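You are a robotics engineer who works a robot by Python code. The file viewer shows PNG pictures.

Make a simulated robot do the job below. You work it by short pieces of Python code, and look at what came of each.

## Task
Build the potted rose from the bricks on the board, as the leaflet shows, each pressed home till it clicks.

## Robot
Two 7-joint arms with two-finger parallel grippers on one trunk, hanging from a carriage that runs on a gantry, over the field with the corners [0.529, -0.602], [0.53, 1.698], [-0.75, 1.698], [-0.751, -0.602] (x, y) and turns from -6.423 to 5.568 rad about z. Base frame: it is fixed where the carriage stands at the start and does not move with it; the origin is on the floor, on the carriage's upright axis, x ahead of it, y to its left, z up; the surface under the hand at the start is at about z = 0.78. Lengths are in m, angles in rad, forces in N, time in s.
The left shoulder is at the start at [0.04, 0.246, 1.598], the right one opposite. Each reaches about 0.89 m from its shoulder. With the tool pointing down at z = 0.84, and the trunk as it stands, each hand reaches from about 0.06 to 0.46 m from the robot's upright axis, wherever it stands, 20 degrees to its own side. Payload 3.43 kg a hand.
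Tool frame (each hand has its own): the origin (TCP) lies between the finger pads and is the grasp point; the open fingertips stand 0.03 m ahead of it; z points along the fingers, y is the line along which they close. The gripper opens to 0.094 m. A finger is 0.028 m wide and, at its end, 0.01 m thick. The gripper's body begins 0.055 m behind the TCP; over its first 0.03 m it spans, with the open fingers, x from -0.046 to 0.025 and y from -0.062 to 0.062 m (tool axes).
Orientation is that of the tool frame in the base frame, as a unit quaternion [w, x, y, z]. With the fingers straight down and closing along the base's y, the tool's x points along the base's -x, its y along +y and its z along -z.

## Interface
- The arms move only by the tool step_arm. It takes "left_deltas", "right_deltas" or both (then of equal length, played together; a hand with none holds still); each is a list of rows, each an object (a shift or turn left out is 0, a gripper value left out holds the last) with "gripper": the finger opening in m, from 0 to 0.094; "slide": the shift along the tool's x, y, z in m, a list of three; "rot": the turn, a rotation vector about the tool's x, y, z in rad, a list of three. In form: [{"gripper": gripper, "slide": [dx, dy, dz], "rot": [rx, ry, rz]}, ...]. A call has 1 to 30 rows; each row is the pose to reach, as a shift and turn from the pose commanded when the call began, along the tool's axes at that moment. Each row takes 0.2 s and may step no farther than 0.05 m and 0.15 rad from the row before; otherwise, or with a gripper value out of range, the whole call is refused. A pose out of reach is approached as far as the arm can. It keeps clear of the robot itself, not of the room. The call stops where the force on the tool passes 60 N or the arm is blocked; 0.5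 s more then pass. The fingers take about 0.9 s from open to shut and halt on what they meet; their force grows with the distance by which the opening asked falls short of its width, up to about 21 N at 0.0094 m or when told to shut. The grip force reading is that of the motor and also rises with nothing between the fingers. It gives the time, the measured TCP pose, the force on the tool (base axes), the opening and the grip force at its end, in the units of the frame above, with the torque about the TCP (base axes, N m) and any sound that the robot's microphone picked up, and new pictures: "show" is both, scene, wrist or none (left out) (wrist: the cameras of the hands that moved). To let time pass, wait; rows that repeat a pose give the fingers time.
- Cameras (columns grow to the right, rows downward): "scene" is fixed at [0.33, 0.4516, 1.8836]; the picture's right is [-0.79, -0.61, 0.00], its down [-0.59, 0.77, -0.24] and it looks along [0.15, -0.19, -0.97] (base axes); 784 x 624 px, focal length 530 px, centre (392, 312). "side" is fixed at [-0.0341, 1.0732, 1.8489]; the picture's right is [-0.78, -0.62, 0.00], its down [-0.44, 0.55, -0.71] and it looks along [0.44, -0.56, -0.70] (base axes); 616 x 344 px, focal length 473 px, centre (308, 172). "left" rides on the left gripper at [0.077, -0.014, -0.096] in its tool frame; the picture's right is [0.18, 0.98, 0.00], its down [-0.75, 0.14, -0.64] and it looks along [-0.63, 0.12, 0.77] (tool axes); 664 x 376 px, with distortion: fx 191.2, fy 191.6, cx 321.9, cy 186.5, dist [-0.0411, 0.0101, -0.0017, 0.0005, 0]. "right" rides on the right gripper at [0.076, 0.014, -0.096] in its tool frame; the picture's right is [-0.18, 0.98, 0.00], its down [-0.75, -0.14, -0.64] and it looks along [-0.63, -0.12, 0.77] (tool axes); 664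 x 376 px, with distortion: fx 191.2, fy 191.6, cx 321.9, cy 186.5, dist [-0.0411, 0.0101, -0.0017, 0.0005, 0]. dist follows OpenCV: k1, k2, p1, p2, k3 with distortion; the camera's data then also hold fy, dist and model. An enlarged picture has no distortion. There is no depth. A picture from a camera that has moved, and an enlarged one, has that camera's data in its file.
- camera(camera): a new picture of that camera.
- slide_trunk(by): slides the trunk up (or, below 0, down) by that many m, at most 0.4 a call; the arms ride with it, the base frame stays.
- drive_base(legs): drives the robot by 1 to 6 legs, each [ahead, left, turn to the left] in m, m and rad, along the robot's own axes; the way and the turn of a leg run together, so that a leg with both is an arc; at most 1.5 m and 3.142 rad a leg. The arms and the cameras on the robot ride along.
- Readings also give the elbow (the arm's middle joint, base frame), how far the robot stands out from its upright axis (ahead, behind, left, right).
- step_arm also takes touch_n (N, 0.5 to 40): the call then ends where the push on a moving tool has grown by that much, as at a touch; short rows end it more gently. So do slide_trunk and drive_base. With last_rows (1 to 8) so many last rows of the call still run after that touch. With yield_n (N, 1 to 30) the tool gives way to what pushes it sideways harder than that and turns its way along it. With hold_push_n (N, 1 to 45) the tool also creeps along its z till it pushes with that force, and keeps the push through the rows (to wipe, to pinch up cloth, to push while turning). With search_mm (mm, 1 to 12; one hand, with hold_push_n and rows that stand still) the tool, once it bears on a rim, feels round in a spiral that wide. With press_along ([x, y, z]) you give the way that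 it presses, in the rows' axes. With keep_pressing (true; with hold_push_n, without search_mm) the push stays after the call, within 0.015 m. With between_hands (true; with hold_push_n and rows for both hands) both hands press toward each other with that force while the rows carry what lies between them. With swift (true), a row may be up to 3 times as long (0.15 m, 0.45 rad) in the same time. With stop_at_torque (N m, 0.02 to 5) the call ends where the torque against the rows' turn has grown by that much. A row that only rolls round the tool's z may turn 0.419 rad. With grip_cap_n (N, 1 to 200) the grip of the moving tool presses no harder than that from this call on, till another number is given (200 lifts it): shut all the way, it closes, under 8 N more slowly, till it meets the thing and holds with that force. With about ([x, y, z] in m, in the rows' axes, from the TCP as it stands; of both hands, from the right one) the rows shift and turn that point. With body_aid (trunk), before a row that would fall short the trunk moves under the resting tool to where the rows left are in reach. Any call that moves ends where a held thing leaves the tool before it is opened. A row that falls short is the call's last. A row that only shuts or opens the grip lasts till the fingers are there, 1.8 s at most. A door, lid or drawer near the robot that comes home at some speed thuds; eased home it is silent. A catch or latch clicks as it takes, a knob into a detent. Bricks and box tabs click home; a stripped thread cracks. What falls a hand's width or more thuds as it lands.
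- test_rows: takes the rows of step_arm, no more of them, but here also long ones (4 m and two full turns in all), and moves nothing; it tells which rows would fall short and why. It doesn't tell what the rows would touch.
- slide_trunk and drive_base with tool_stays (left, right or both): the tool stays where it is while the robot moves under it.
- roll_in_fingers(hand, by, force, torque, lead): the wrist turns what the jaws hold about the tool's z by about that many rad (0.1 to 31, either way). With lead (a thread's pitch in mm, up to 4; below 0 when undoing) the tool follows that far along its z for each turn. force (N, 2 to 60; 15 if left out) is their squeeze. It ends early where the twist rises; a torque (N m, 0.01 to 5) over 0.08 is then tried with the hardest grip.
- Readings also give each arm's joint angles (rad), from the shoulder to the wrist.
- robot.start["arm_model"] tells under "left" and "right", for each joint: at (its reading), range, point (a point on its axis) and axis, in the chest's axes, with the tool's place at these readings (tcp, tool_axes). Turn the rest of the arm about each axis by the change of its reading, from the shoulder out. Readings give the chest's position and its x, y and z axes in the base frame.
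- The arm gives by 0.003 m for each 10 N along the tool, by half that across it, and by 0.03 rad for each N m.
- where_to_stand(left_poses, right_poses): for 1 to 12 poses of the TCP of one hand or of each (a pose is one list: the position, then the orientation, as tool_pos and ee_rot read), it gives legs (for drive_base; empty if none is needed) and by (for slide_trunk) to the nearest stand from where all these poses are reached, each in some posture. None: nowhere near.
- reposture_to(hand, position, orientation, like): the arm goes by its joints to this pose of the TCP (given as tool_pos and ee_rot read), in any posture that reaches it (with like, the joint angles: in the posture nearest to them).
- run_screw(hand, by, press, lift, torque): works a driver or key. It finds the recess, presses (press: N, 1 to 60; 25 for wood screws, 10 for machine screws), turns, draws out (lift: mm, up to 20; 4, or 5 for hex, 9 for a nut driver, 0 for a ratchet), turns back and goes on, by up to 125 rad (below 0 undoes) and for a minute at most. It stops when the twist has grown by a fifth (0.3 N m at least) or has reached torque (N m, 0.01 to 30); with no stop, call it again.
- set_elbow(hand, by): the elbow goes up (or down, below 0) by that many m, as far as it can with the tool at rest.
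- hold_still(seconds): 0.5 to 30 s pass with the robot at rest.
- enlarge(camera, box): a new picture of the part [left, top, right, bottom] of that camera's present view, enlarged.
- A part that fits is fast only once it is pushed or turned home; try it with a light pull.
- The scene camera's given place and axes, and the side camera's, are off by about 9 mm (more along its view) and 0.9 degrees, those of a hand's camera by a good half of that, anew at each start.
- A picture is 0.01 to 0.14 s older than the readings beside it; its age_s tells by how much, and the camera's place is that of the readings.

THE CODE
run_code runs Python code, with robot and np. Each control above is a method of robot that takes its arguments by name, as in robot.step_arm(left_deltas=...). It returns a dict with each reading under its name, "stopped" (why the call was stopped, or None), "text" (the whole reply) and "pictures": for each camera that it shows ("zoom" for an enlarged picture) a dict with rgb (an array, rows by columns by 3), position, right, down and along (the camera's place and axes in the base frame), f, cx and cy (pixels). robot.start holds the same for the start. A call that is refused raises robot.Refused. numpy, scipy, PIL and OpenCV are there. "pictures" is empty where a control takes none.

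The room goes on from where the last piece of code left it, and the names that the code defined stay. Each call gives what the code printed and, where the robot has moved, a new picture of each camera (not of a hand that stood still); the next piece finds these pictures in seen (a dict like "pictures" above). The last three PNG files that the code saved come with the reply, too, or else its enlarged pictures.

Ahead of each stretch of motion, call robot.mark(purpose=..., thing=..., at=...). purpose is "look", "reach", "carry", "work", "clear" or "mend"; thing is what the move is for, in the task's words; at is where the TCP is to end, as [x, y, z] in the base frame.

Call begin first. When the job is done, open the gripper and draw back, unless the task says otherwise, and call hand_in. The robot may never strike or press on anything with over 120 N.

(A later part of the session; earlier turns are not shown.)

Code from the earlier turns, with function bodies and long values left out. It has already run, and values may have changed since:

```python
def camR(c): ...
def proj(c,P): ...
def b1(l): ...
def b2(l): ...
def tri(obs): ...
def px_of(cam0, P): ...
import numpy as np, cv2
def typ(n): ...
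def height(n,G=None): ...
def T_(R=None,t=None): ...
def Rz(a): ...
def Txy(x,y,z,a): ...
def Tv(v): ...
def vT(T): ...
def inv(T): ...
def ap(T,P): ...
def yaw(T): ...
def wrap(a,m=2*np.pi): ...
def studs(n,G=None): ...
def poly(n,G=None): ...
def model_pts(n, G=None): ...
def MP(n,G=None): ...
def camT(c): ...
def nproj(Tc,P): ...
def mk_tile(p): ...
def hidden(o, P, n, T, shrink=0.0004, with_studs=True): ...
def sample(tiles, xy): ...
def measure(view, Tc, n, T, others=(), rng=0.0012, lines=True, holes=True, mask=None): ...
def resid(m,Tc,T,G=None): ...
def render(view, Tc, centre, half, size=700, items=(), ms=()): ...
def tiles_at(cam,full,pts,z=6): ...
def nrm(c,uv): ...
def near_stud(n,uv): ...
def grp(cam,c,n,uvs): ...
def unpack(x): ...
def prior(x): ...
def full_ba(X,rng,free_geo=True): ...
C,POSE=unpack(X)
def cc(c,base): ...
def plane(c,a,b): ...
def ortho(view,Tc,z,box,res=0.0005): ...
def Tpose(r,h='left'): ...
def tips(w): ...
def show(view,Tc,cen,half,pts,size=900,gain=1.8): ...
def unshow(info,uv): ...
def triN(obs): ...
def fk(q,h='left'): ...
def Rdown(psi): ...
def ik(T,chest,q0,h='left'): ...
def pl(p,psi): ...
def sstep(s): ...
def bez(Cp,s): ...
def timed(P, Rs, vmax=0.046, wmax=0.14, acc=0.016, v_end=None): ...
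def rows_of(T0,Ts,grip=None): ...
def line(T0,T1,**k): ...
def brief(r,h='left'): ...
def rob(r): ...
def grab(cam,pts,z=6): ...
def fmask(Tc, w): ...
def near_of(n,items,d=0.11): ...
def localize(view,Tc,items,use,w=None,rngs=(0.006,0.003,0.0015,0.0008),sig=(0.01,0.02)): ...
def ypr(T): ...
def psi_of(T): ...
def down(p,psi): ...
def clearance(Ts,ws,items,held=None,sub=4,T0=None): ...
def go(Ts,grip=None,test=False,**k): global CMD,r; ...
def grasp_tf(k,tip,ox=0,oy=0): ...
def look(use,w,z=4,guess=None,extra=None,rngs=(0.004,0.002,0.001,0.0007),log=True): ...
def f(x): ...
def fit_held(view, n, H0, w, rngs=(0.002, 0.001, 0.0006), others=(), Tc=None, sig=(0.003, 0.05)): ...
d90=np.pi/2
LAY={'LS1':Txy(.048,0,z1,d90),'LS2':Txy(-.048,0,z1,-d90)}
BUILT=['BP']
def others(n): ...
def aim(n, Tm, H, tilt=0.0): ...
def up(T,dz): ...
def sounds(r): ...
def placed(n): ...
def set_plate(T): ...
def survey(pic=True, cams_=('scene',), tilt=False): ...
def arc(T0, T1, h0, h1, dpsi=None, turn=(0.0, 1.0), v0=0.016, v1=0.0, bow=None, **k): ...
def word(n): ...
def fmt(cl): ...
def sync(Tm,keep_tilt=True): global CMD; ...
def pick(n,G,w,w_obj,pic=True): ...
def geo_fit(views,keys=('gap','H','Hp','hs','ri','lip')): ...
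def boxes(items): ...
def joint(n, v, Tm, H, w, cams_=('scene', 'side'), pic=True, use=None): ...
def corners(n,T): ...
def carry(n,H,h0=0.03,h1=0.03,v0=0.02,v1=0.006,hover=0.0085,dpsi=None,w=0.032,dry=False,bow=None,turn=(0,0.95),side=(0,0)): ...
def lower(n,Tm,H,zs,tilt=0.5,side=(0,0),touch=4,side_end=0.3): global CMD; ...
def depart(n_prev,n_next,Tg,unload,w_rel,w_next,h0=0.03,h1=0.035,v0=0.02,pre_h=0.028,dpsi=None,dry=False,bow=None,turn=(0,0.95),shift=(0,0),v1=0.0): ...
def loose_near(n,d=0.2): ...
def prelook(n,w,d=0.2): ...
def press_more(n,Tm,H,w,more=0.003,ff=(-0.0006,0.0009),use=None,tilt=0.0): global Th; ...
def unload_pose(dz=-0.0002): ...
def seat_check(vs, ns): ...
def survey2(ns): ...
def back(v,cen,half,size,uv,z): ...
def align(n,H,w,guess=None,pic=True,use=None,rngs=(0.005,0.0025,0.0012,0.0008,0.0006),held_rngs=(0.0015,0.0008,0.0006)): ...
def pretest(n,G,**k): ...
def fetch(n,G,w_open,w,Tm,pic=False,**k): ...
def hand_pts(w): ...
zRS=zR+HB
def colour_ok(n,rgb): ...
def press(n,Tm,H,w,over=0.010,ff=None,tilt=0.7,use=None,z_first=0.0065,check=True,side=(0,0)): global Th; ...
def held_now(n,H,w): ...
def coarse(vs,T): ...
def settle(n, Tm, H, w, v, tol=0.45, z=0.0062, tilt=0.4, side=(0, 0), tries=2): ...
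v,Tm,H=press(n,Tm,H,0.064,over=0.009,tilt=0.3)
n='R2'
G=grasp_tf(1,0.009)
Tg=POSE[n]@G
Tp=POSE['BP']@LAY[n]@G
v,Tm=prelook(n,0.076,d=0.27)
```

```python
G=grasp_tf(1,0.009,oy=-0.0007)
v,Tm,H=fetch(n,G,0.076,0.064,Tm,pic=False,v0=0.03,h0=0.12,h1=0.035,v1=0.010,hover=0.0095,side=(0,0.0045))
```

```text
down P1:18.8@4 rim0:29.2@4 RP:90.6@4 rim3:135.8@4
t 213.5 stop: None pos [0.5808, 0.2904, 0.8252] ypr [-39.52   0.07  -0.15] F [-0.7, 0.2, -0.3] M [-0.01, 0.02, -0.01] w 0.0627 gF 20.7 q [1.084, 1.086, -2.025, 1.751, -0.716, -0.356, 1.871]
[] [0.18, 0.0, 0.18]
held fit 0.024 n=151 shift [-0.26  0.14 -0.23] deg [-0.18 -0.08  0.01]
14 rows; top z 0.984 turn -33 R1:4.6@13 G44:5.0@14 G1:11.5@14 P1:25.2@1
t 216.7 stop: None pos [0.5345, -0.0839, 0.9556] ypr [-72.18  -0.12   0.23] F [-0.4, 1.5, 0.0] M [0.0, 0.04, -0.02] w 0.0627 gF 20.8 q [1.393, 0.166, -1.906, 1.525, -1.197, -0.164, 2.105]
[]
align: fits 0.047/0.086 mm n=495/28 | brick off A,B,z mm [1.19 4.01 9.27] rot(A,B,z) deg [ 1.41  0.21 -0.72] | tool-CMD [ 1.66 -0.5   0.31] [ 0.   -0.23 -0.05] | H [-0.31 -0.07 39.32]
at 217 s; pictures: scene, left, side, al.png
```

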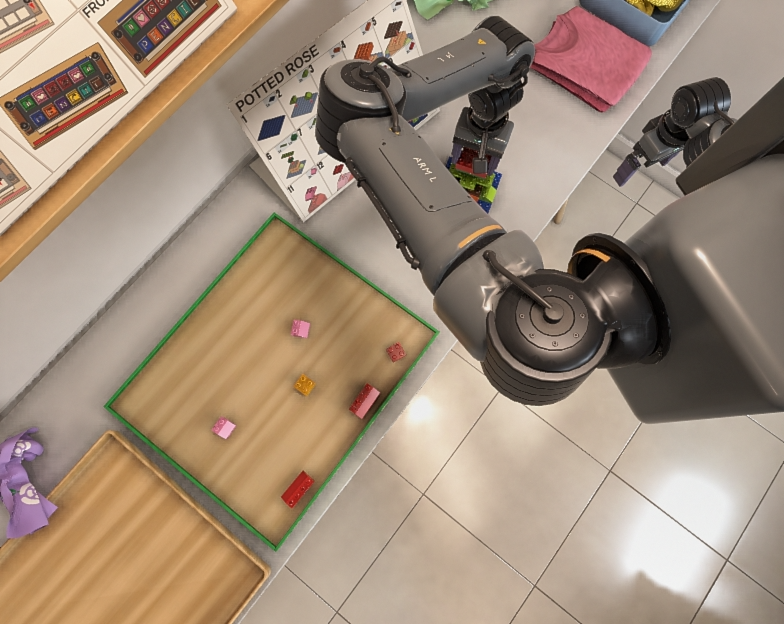

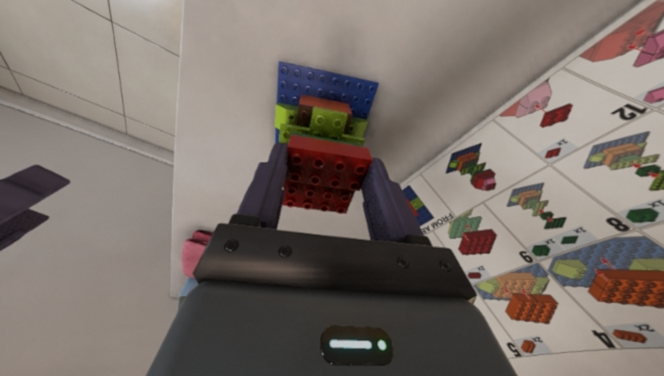

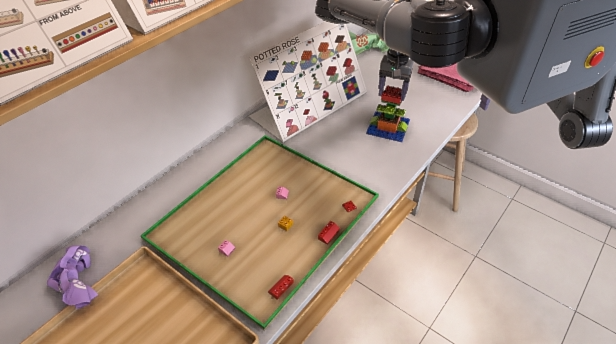

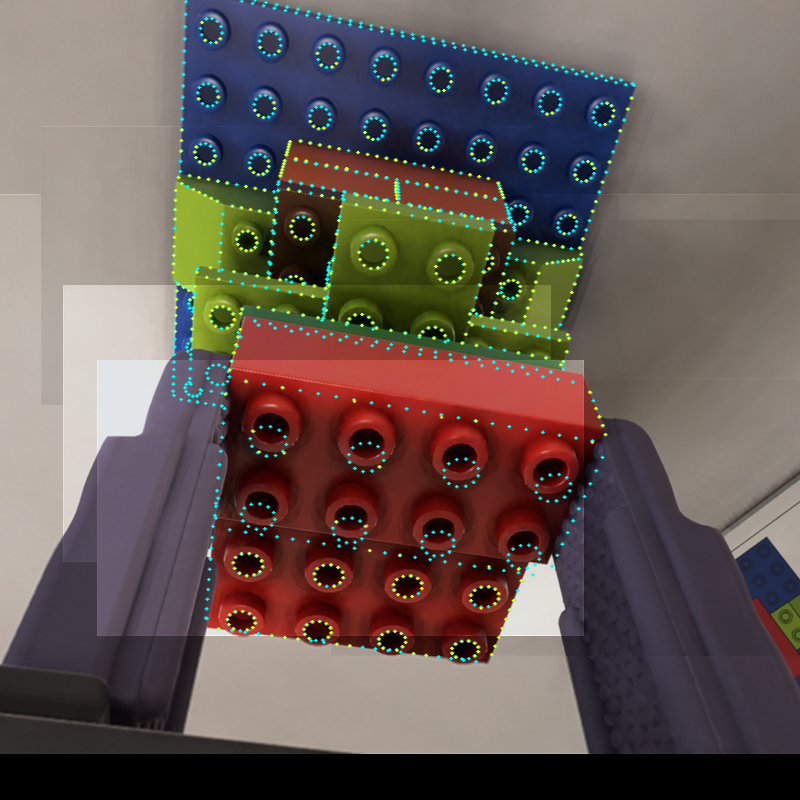

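```python
def refit_held(v,n,H,w):
    built=[(m,POSE[m]) for m in BUILT]; best=None
    for dx,dz in [(0,0),(0,0.002),(0,0.004),(0,0.006),(0.003,0),(-0.003,0),(0,-0.003)]:
        try: H2,m,e=fit_held(v,n,T_(t=[dx,0,dz])@H,w,rngs=(0.002,0.0015,0.001,0.0006),others=built,Tc=v['Tc'],sig=(0.006,0.08))
        except Exception as ex: continue
        if best is None or len(m['idx'])>best[0]: best=(len(m['idx']),H2,e)
    print('refit n=%d e=%.3f'%(best[0],best[2]),(best[1][:3,3]*1e3).round(2)); return best[1]
H=refit_held(v,n,inv(G),0.064)
v,Tm,H=align(n,H,0.064,guess=Tm)
Tm2,H2=joint(n,v,Tm,H,0.064)
```

```text
refit n=156 e=0.058 [-7.900e-01  2.000e-02  4.297e+01]
align: fits 0.043/0.051 mm n=498/140 | brick off A,B,z mm [1.26 3.6  5.72] rot(A,B,z) deg [-0.35  0.27 -0.13] | tool-CMD [ 1.66 -0.41  0.37] [-0.02 -0.25 -0.06] | H [-7.700e-01 -2.000e-02  4.293e+01]
joint: pts on brick [('h', 164), ('scene', 77), ('side', 113)] on model {'scene': 316, 'side': 861} | off [1.25 3.52 5.6 ] rot [-0.27  0.12 -0.09] H [-8.2e-01  1.0e-02  4.3e+01]
at 217 s; pictures: al.png, jt.png
```

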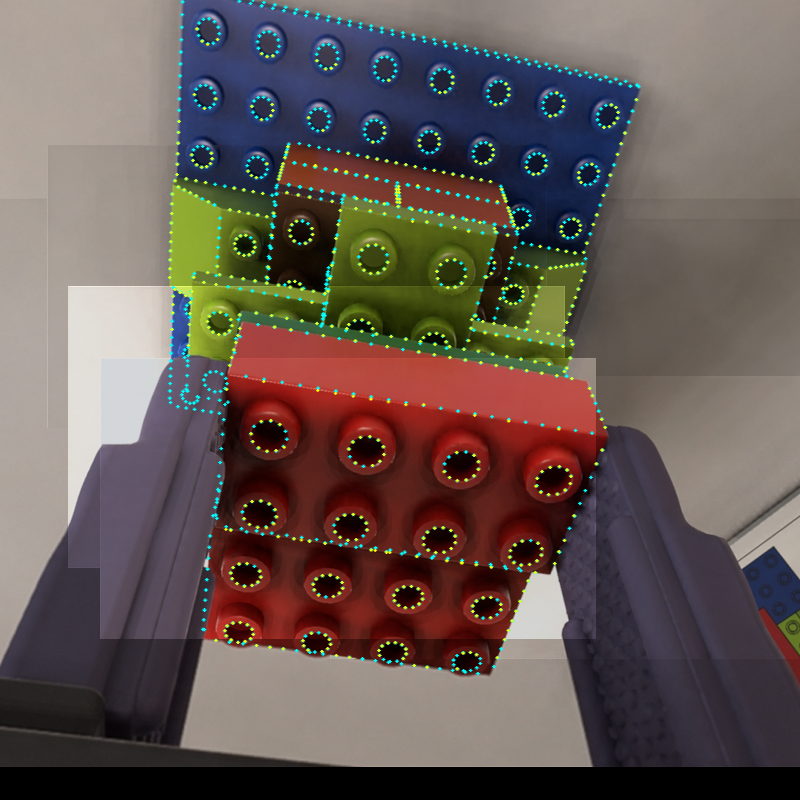

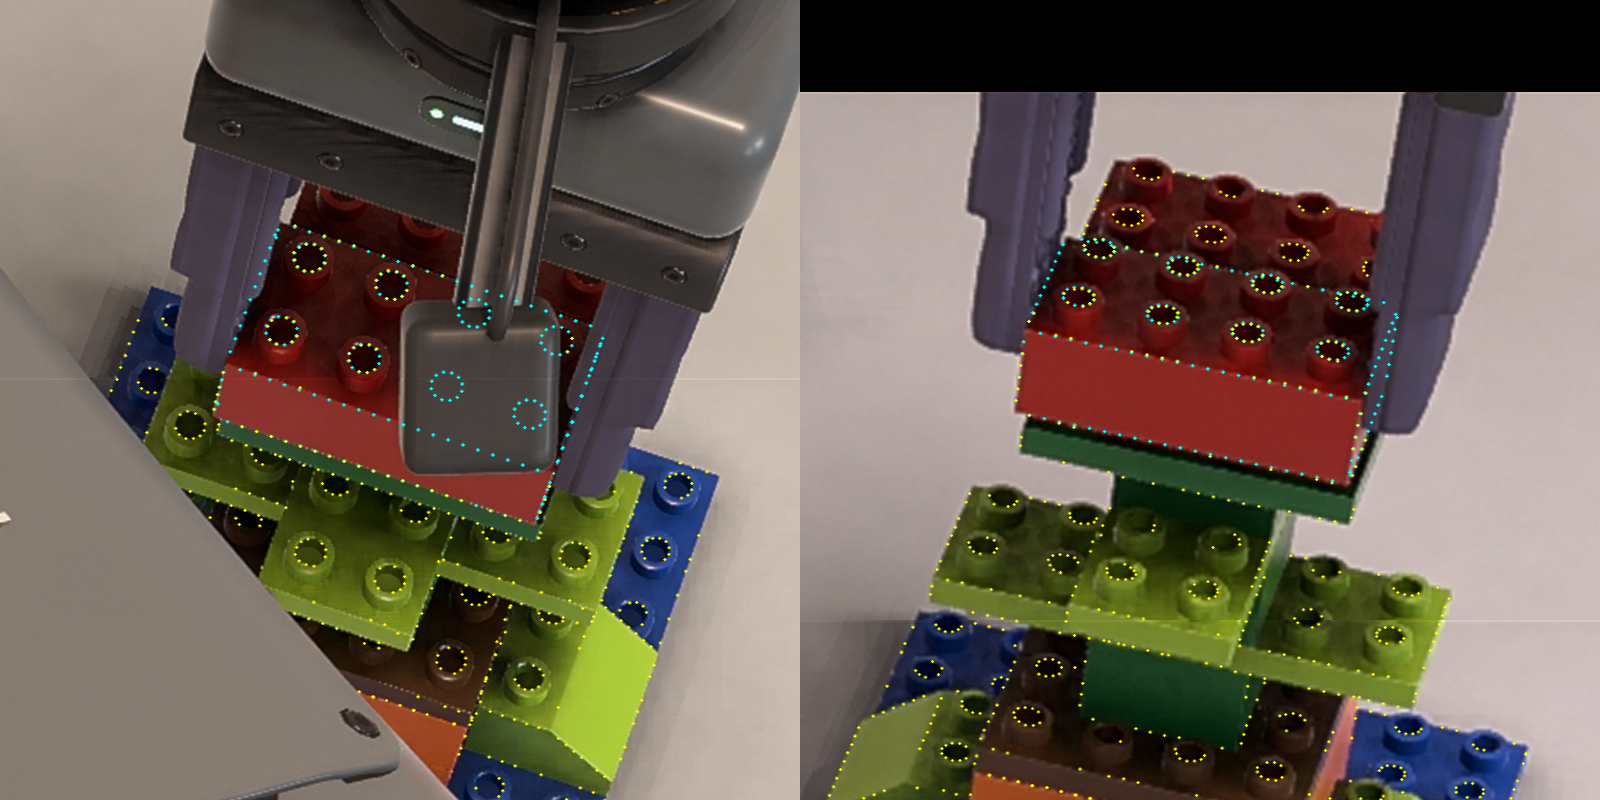

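```python
v,Tm,H=settle(n,Tm2,H2,0.064,v,tilt=0.5)
assert np.hypot(*v['off'][:2])<0.9
v,Tm,H=press(n,Tm,H,0.064,over=0.009,tilt=0.3,ff=np.array([-0.20,0.29])*0.009)
```

```text
t 217.4 stop: None pos [0.5336, -0.0875, 0.9545] ypr [-72.18   0.19  -0.14] F [0.1, -0.2, -0.6] M [-0.01, 0.01, 0.0] w 0.0627 gF 20.8 q [1.391, 0.148, -1.902, 1.501, -1.204, -0.15, 2.101]
[]
align: fits 0.046/0.059 mm n=515/149 | brick off A,B,z mm [-1.27  0.1   5.65] rot(A,B,z) deg [ 0.22  0.48 -0.21] | tool-CMD [ 0.74 -1.02 -0.35] [-0.18  0.08 -0.34] | H [-7.000e-01 -2.000e-02  4.287e+01]
t 218.0 stop: None pos [0.5359, -0.0882, 0.9562] ypr [-7.177e+01  2.000e-02  4.100e-01] F [-0.7, 0.3, -0.1] M [-0.03, -0.01, 0.03] w 0.0627 gF 21.1 q [1.393, 0.15, -1.902, 1.51, -1.206, -0.162, 2.115]
[]
align: fits 0.050/0.050 mm n=508/150 | brick off A,B,z mm [0.26 0.3  6.56] rot(A,B,z) deg [-0.22 -0.07  0.34] | tool-CMD [ 0.55 -0.57  0.06] [ 0.22 -0.14  0.07] | H [-7.200e-01 -3.000e-02  4.291e+01]
t 219.9 stop: None pos [0.5352, -0.0868, 0.95] ypr [-72.34  -0.28   0.2 ] F [-1.0, 1.0, 22.4] M [-0.05, 0.11, -0.04] w 0.0627 gF 21.5 q [1.377, 0.152, -1.906, 1.501, -1.192, -0.171, 2.093]
['heard: click'] mean F [-0.4, 0.65, 22.76]
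align: fits 0.055/0.050 mm n=507/160 | brick off A,B,z mm [-0.08 -0.14 -0.12] rot(A,B,z) deg [-0.22  0.03 -0.16] | tool-CMD [ 2.38 -3.1   9.06] [-0.01 -0.28 -0.17] | H [-8.200e-01  2.000e-02  4.304e+01]
at 220 s; pictures: scene, left, side, al.png
```

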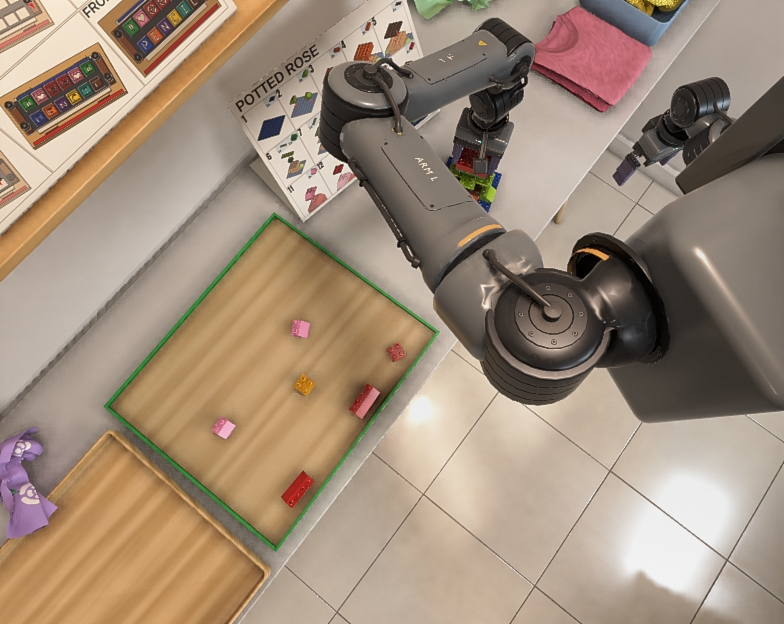

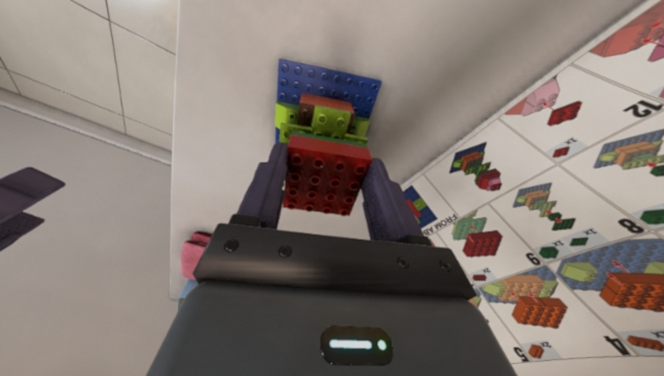

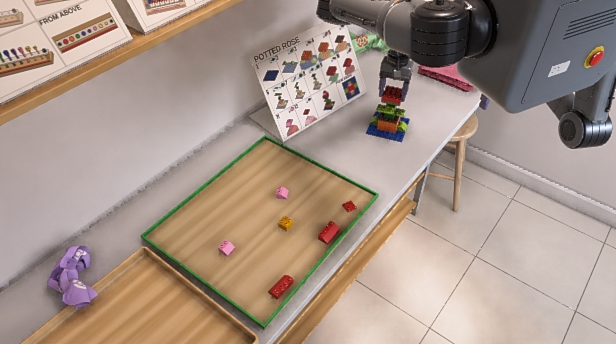

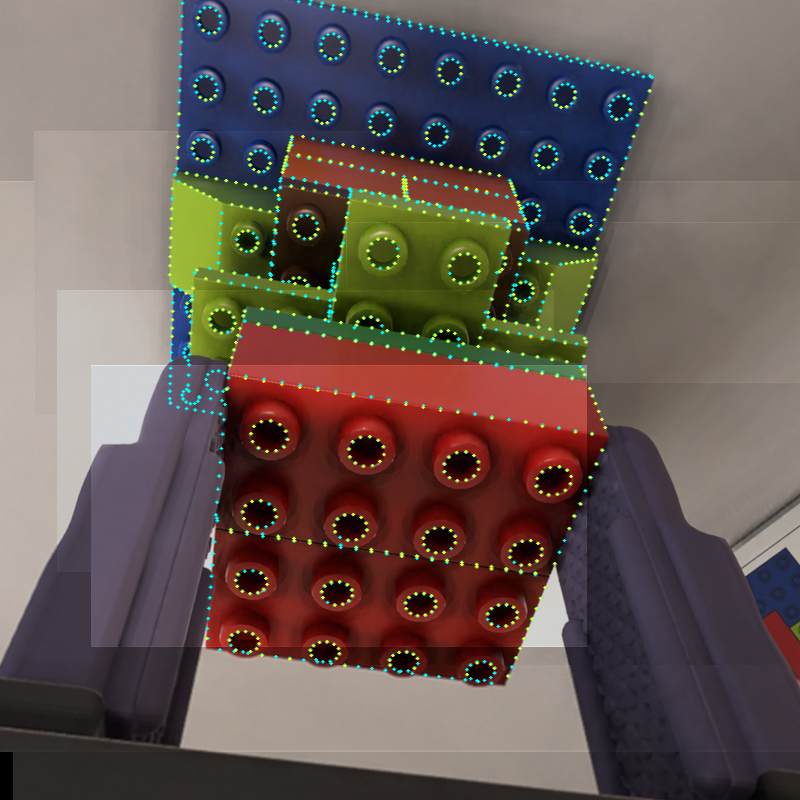

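```python
placed('R2')
LAY['RS1']=Txy(-0.016,0,zRS,-d90); LAY['RS2']=Txy(0.016,0,zRS,d90)
n='RS1'; G=grasp_tf(-1,0.008); Tg=POSE[n]@G; Tp=POSE['BP']@LAY[n]@G; print(ypr(Tg),ypr(Tp),fmt(clearance([Tp],[0.064],others(n),T0=up(Tp,0.03))))
depart('R2',n,Tg,unload_pose(0.0001),0.076,0.076,pre_h=0.028,h1=0.09,v0=0.02,h0=0.025)
survey2(['R2'])
v,Tm=prelook(n,0.076,d=0.3)
```

```text
[-176.26323416    0.            0.        ] [-162.20876123    0.            0.        ] R1:3.8@1 R2:3.8@1 G44:21.3@1 G1:33.5@1
18 rows; top z 0.980 turn -104 R2:5.7@1 R1:6.7@1 G44:12.8@1 RS1:14.1@18 | at grasp rim3:18.9@1 RP:45.4@1 Y:87.7@1 RS2:123.0@1
t 220.8 stop: None pos [0.5352, -0.0869, 0.95] ypr [-7.218e+01  1.600e-01  3.000e-02] F [0.0, 0.1, 0.1] M [0.0, -0.01, 0.0] w 0.0766 gF 0.0 q [1.379, 0.148, -1.904, 1.489, -1.197, -0.161, 2.087]
[]
t 224.9 stop: None pos [0.4238, 0.4072, 0.852] ypr [-1.7622e+02 -2.3000e-01 -1.2000e-01] F [0.1, -0.2, -0.9] M [-0.02, 0.0, -0.02] w 0.0766 gF 0.0 q [0.949, 1.496, -2.246, 2.094, -0.33, -0.543, -0.845]
[] elbow [0.4453, 0.5835, 1.3539]
survey: fit 0.074 n=1073; plate moved mm [0.41 0.56] deg -0.09 now [ 0.5405 -0.0988] 17.70
  seat R2 [('scene', 153), ('side', 136)] [ 0.13 -0.33 -0.21] [-0.43 -0.11  0.03]
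look: med 0.059 mm, 3 bricks tool [0.4246 0.4111 0.8547] [-1.7624e+02 -5.0000e-01 -1.4000e-01] minus CMD mm [ 2.17 -1.38  0.12] yaw 0.02 minus read [0.8 3.9 2.7]
at 225 s; pictures: scene, left, side, sv.png, t.png
```

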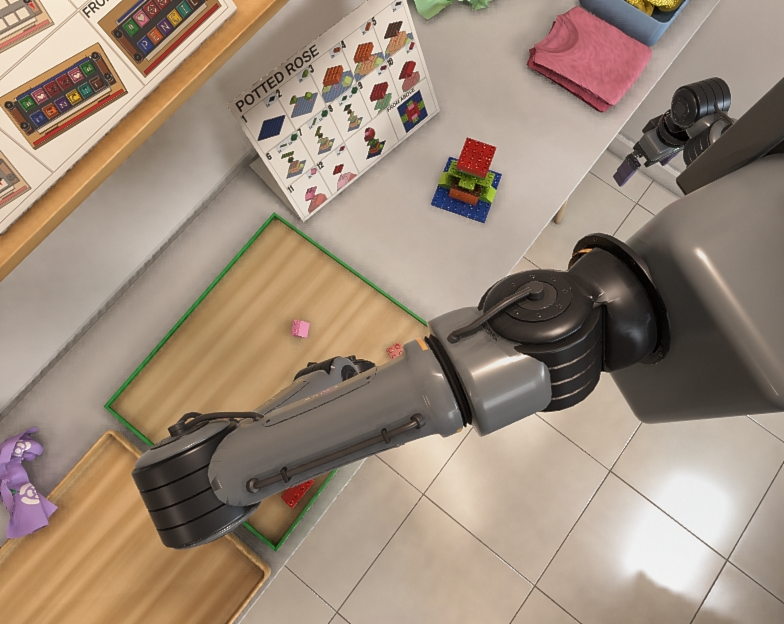

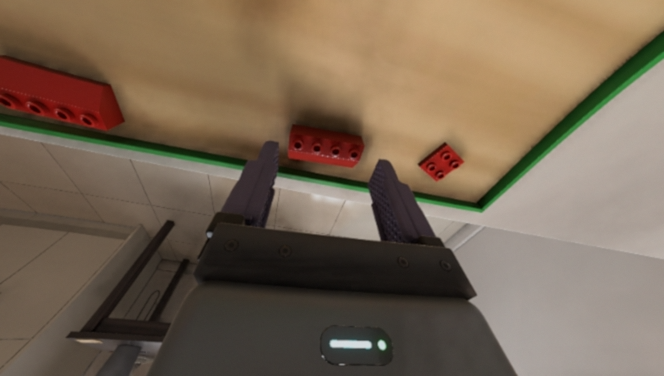

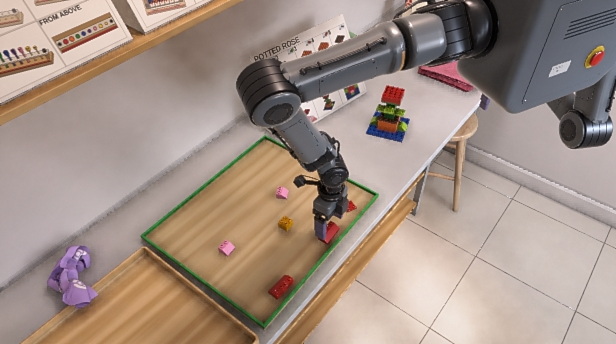

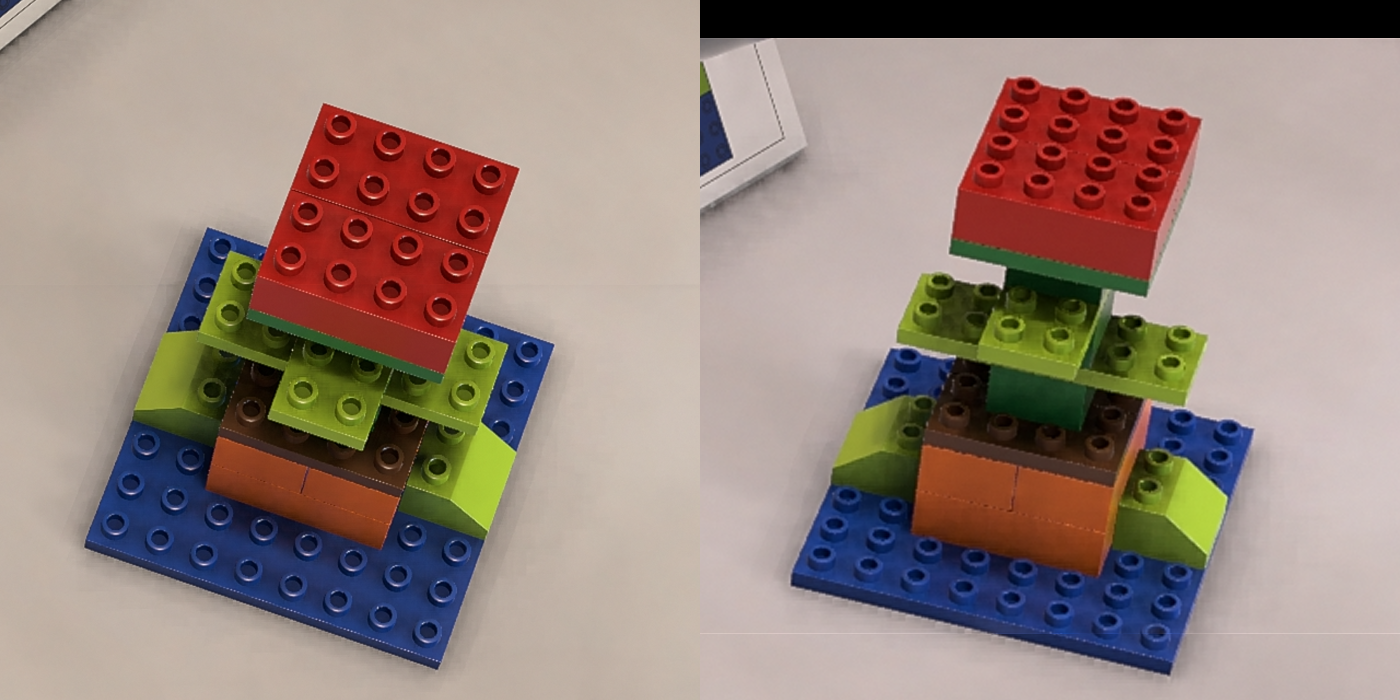

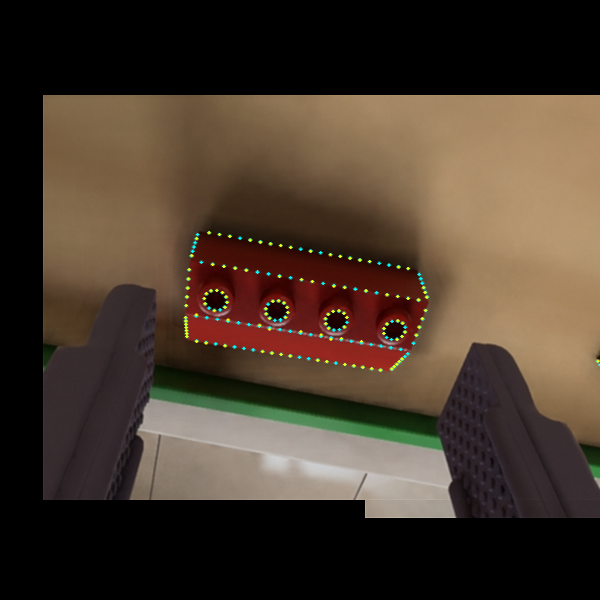

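```python
v,Tm,H=fetch(n,G,0.076,0.064,Tm,v0=0.03,h0=0.14,h1=0.035,v1=0.008,hover=0.0105)
```

```text
down rim3:18.9@4 RP:45.4@4 Y:86.5@2 RS2:123.0@4
t 227.1 stop: None pos [0.4209, 0.4083, 0.8242] ypr [-1.761e+02 -2.300e-01 -1.200e-01] F [0.2, 0.5, 0.1] M [0.04, -0.01, 0.0] w 0.063 gF 21.0 q [0.803, 1.421, -2.157, 2.011, -0.262, -0.531, -0.846]
[] [0.03, -0.14, 0.05]
held fit 0.040 n=122 shift [ 0.35  0.17 -0.31] deg [-0.21  0.26 -0.03]
17 rows; top z 1.001 turn 14 R2:6.0@17 R1:6.1@17 rim3:17.9@1 G44:25.2@17
t 231.0 stop: None pos [0.5248, -0.1082, 0.9729] ypr [-1.6251e+02 -1.3000e-01  1.0000e-01] F [-0.1, -0.8, -0.3] M [0.03, 0.01, -0.02] w 0.063 gF 20.8 q [1.428, 0.096, -1.904, 1.496, -1.213, -0.115, 0.574]
[]
align: fits 0.050/0.041 mm n=312/134 | brick off A,B,z mm [ 0.08  0.6  10.37] rot(A,B,z) deg [-0.16 -0.23 -0.08] | tool-CMD [0.16 0.64 0.07] [ 0.01 -0.08 -0.04] | H [ 0.14  0.16 37.88]
at 231 s; pictures: scene, left, side, al.png
```

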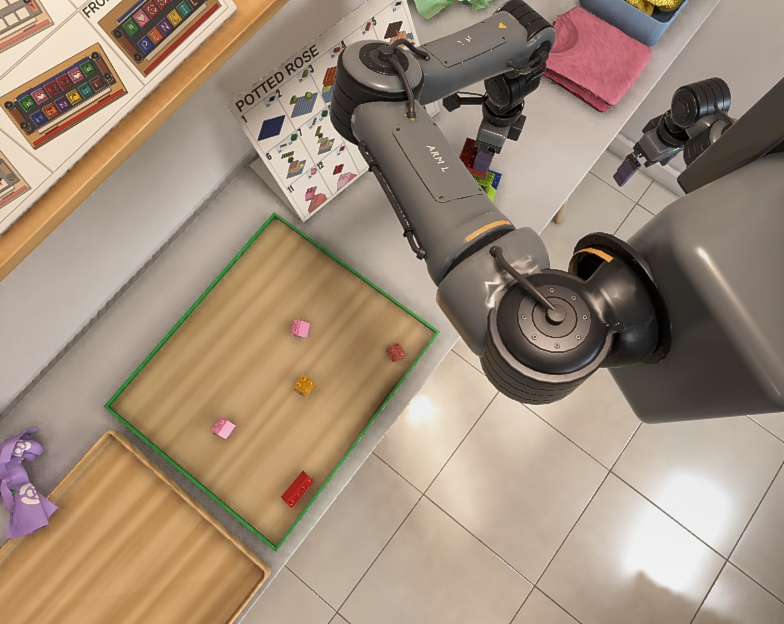

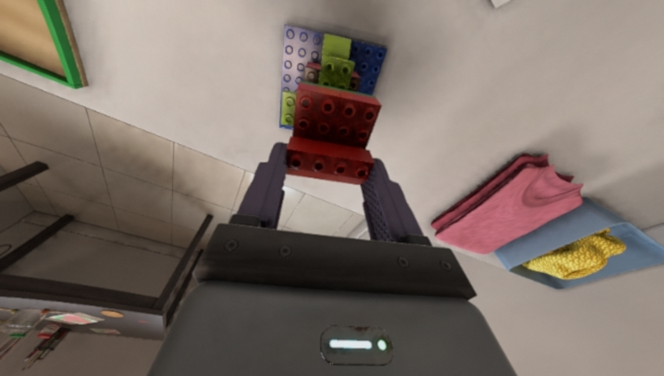

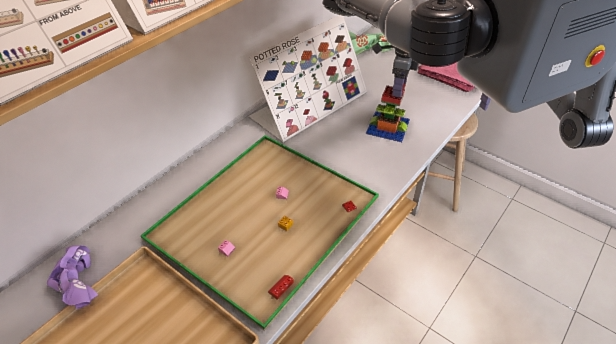

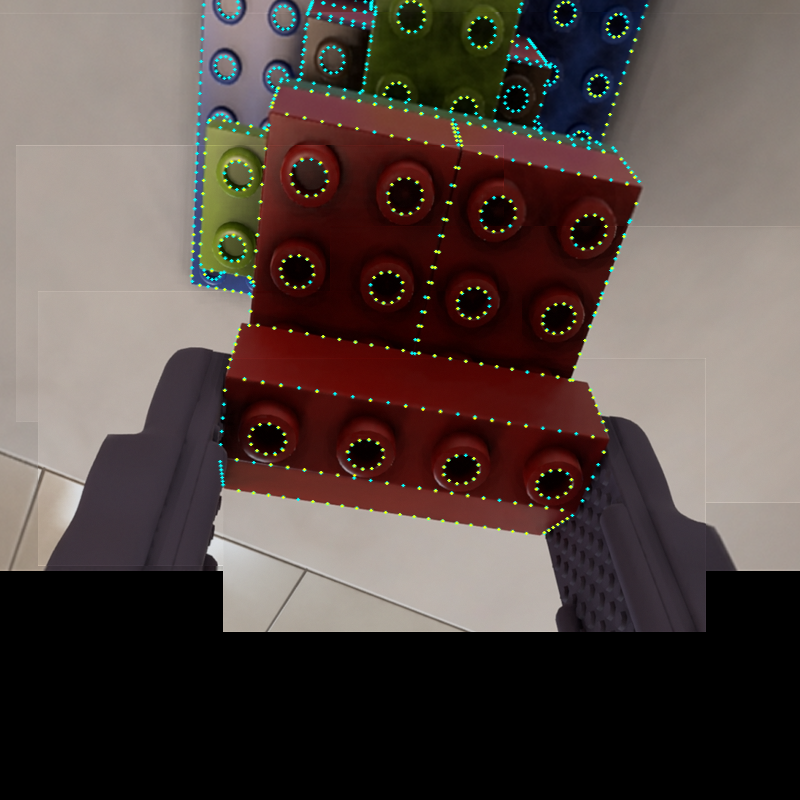

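```python
v,Tm,H=settle(n,Tm,H,0.064,v,tilt=0)
assert np.hypot(*v['off'][:2])<0.9
v,Tm,H=press(n,Tm,H,0.064,over=0.009,tilt=0)
```

```text
t 231.7 stop: None pos [0.5248, -0.107, 0.9688] ypr [-1.6251e+02 -1.3000e-01  1.0000e-01] F [1.5, -1.0, -0.4] M [-0.01, -0.01, 0.03] w 0.063 gF 21.1 q [1.421, 0.093, -1.908, 1.485, -1.206, -0.119, 0.567]
[]
align: fits 0.046/0.048 mm n=293/142 | brick off A,B,z mm [0.16 0.14 6.41] rot(A,B,z) deg [-0.11 -0.25 -0.19] | tool-CMD [0.25 0.76 0.21] [-0.09 -0.07 -0.03] | H [ 0.16  0.1  37.81]
t 233.6 stop: None pos [0.5239, -0.1075, 0.9634] ypr [-1.6205e+02  6.0000e-02  3.6000e-01] F [-0.8, -0.4, 23.0] M [0.05, -0.05, -0.05] w 0.063 gF 21.0 q [1.407, 0.093, -1.911, 1.48, -1.197, -0.134, 0.569]
['heard: click'] mean F [-0.51, -0.76, 22.79]
align: fits 0.044/0.040 mm n=304/137 | brick off A,B,z mm [-0.2  -0.11 -0.19] rot(A,B,z) deg [-0.31 -0.05  0.17] | tool-CMD [ 2.3  -2.26  9.06] [-0.08 -0.23  0.25] | H [ 0.04  0.16 37.86]
at 234 s; pictures: scene, left, side, al.png
```

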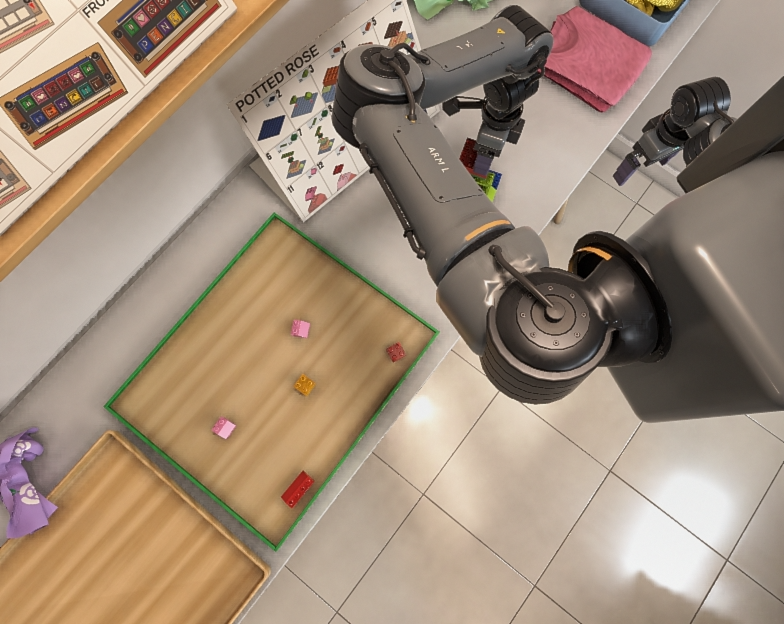

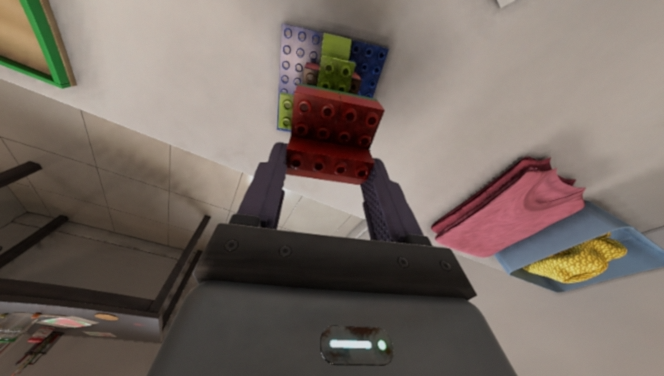

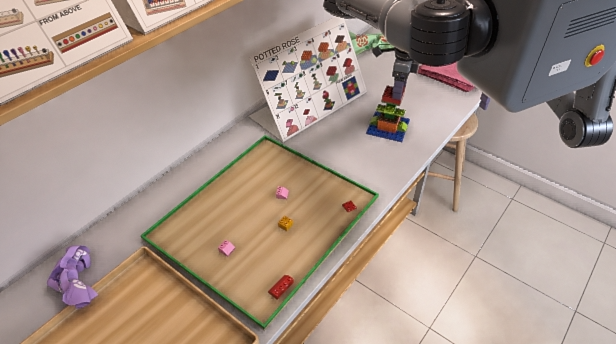

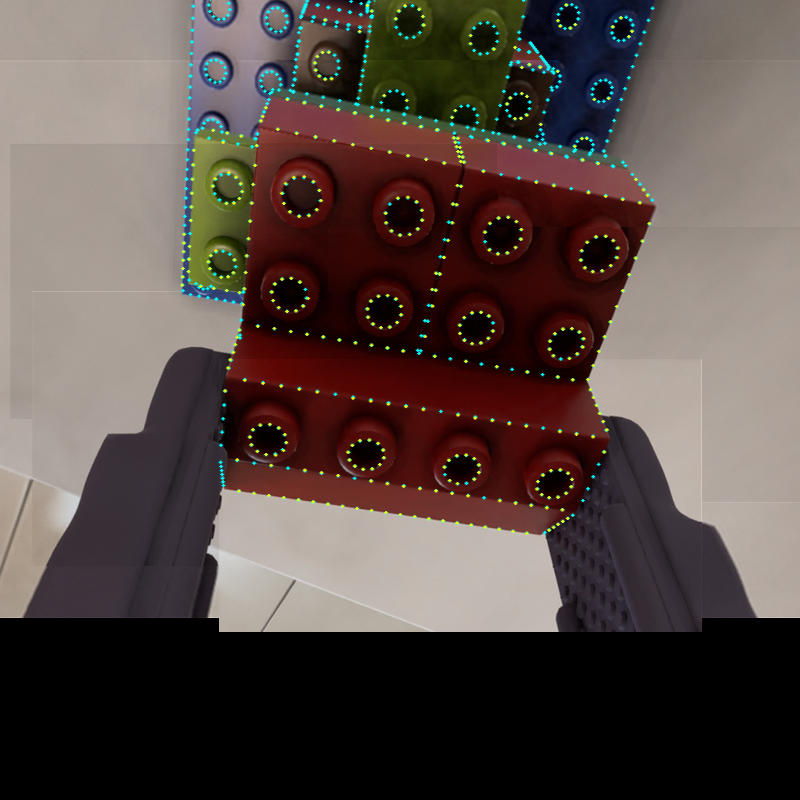

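```python
placed('RS1'); n='RS2'
print(poly('RS2')[0].round(4))
G=grasp_tf(1,0.008,0,-0.0007); Tg=POSE[n]@G
print(np.round(G,4), np.degrees(psi_of(Tg)), np.degrees(psi_of(POSE['BP']@LAY[n]@G)))
Tp=POSE['BP']@LAY[n]@G
print((inv(POSE['BP'])@Tp)[:3,3])
Ts=depart('RS1',n,Tg,unload_pose(0.0001),0.076,0.076,pre_h=0.028,h1=0.09,v0=0.024,h0=0.025,dry=True)
```

```text
[[-0.0317 -0.0157  0.    ]
 [-0.0317  0.0157  0.    ]
 [-0.0317  0.0157  0.0188]
 [-0.0317  0.      0.0188]
 [-0.0317 -0.0157  0.0068]
 [ 0.0317 -0.0157  0.    ]
 [ 0.0317  0.0157  0.    ]
 [ 0.0317  0.0157  0.0188]
 [ 0.0317  0.      0.0188]
 [ 0.0317 -0.0157  0.0068]]
[[-0.0e+00 -1.0e+00  0.0e+00  0.0e+00]
 [-1.0e+00  0.0e+00  0.0e+00 -7.0e-04]
 [ 0.0e+00  0.0e+00 -1.0e+00  3.8e-02]
 [ 0.0e+00  0.0e+00  0.0e+00  1.0e+00]] 178.60227813449407 -162.30242104104914
[ 1.67000000e-02 -5.55111512e-17  1.85200000e-01]
20 rows; top z 0.997 turn -19 RS1:4.8@2 R2:9.6@1 R1:10.6@1 RS2:14.1@20 | at grasp rim3:20.0@1 rim2:52.8@1 P2:124.5@1 rim1:310.0@1
every row is in reach
at 234 s; pictures: scene, side
```

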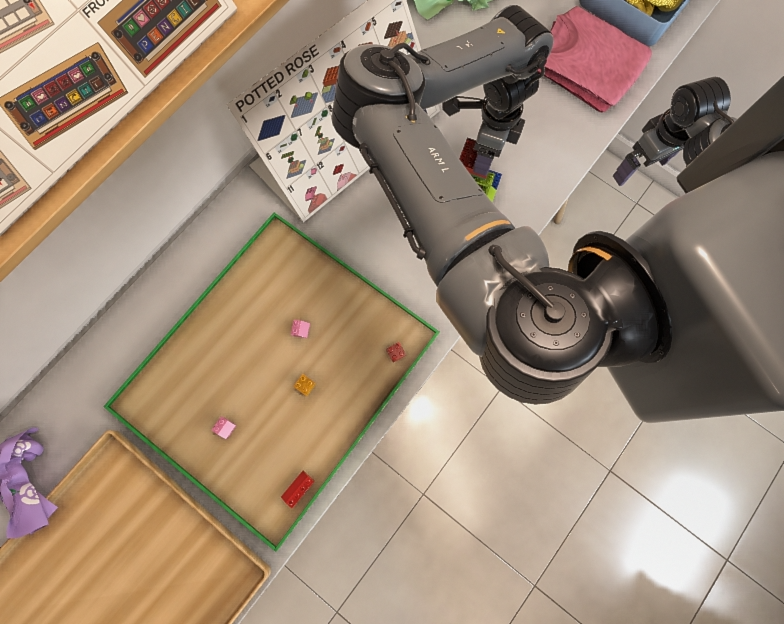

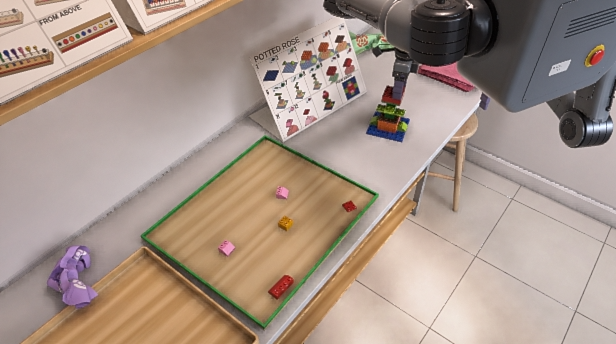

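```python
depart('RS1',n,Tg,unload_pose(0.0001),0.076,0.076,pre_h=0.028,h1=0.09,v0=0.024,h0=0.025)
survey2(['RS1'])
v,Tm=prelook(n,0.076,d=0.3)
```

```text
20 rows; top z 0.997 turn -19 RS1:4.8@2 R2:9.6@1 R1:10.6@1 RS2:14.1@20 | at grasp rim3:20.0@1 rim2:52.8@1 P2:124.5@1 rim1:310.0@1
t 234.5 stop: None pos [0.5235, -0.1076, 0.9623] ypr [-1.6205e+02 -2.1000e-01 -1.5000e-01] F [-0.1, 0.2, -0.1] M [-0.03, 0.01, 0.02] w 0.0765 gF 0.0 q [1.405, 0.087, -1.911, 1.468, -1.201, -0.124, 0.562]
[]
t 239.0 stop: None pos [0.4164, 0.618, 0.8521] ypr [ 1.7885e+02  1.1000e-01 -0.0000e+00] F [0.8, -1.0, -1.3] M [-0.04, 0.04, 0.04] w 0.0765 gF 0.1 q [0.73, 1.712, -2.243, 1.721, -0.061, -0.045, -1.241]
[] elbow [0.3946, 0.6134, 1.4034]
survey: fit 0.078 n=1080; plate moved mm [-0.37  0.38] deg 0.11 now [ 0.5401 -0.0985] 17.81
  seat RS1 [('scene', 132), ('side', 112)] [ 0.02 -0.03 -0.01] [-0.1  -0.32 -0.01]
look: med 0.042 mm, 2 bricks tool [0.4179 0.622  0.8538] [ 1.7871e+02 -4.0000e-02  3.0000e-02] minus CMD mm [-0.88 -1.15 -0.83] yaw 0.11 minus read [1.5 4.  1.7]
at 239 s; pictures: scene, left, side, sv.png, t.png
```

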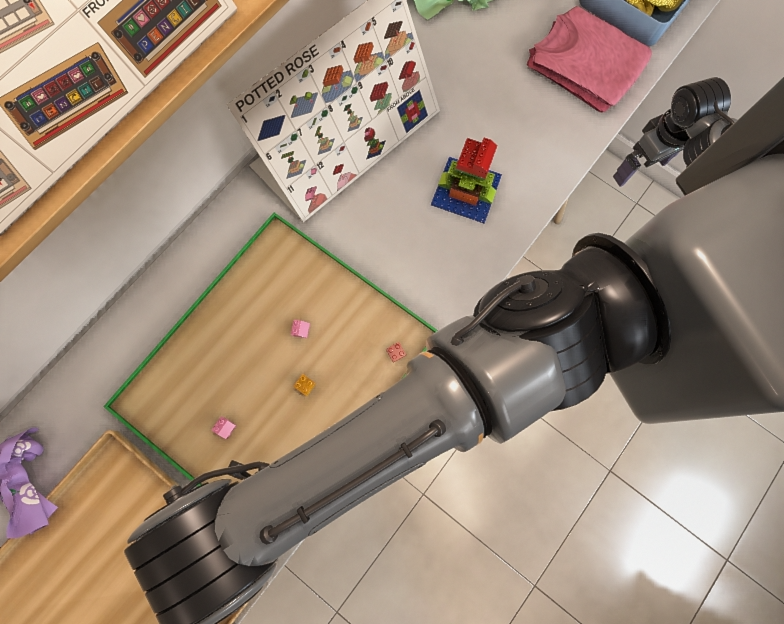

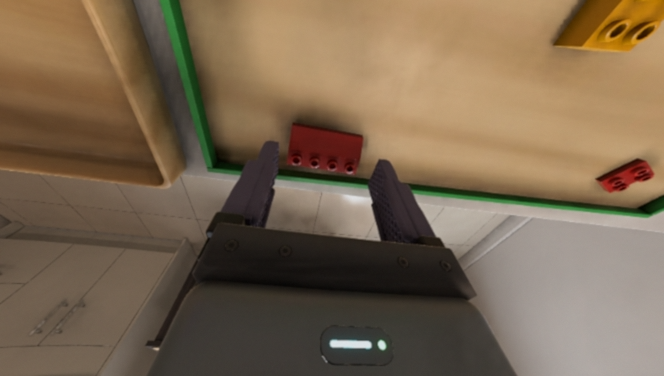

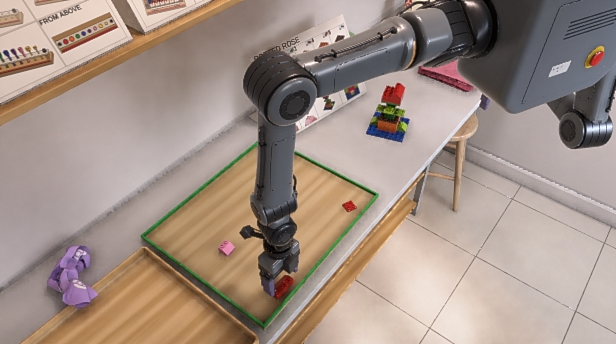

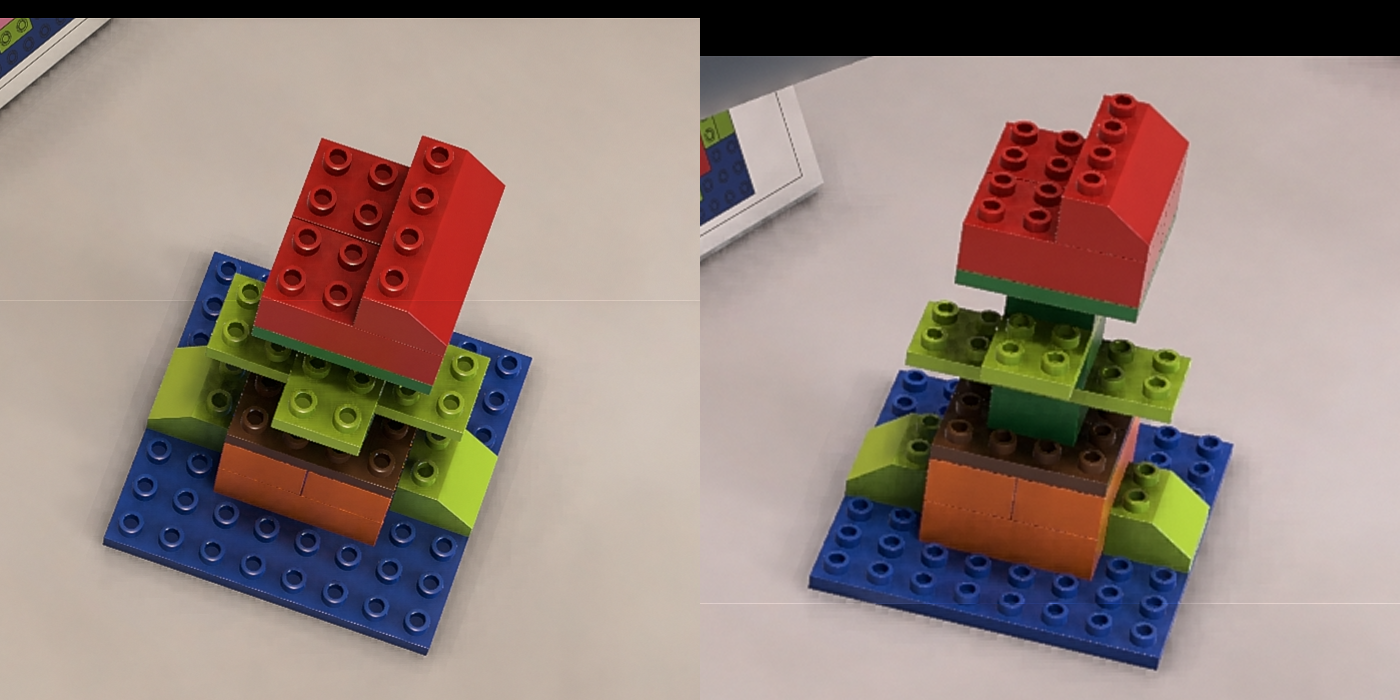

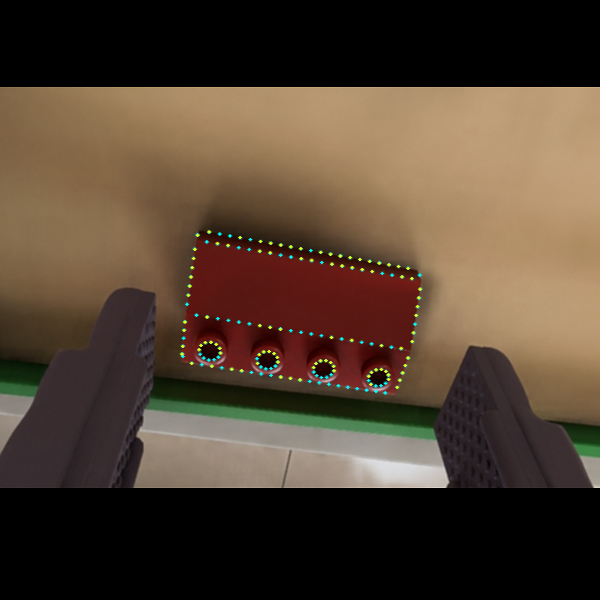

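```python
v,Tm,H=fetch(n,G,0.076,0.064,Tm,v0=0.03,h0=0.16,h1=0.045,v1=0.012,hover=0.0105,side=(0.0045,0))
```

```text
down rim3:19.8@3 rim2:52.8@4 P2:124.5@4 rim1:310.0@4
t 241.3 stop: None pos [0.4183, 0.6214, 0.8247] ypr [ 1.7851e+02  1.1000e-01 -0.0000e+00] F [-0.3, 1.3, 0.2] M [-0.03, 0.01, -0.01] w 0.0627 gF 20.8 q [0.7, 1.606, -2.286, 1.634, 0.019, -0.037, -1.185]
[] [-0.27, -0.15, 0.3]
held fit 0.032 n=95 shift [-0.6   0.    0.03] deg [ 0.2  -0.48  0.2 ]
22 rows; top z 1.013 turn 19 RS1:4.5@21 R1:5.9@22 R2:6.1@22 rim3:17.3@1
t 246.1 stop: None pos [0.5593, -0.095, 0.9748] ypr [-1.6217e+02 -1.1000e-01 -2.0000e-02] F [-0.5, -0.8, 0.4] M [-0.02, -0.02, -0.01] w 0.0627 gF 20.6 q [1.456, 0.143, -1.93, 1.461, -1.185, -0.072, 0.499]
[]
align: fits 0.064/0.057 mm n=424/117 | brick off A,B,z mm [ 4.4   1.45 10.72] rot(A,B,z) deg [ 0.39  0.4  -0.31] | tool-CMD [-0.32  1.27  0.23] [-0.25 -0.19 -0.15] | H [-1.360e+00 -3.000e-02  3.804e+01]
at 246 s; pictures: scene, left, side, al.png
```

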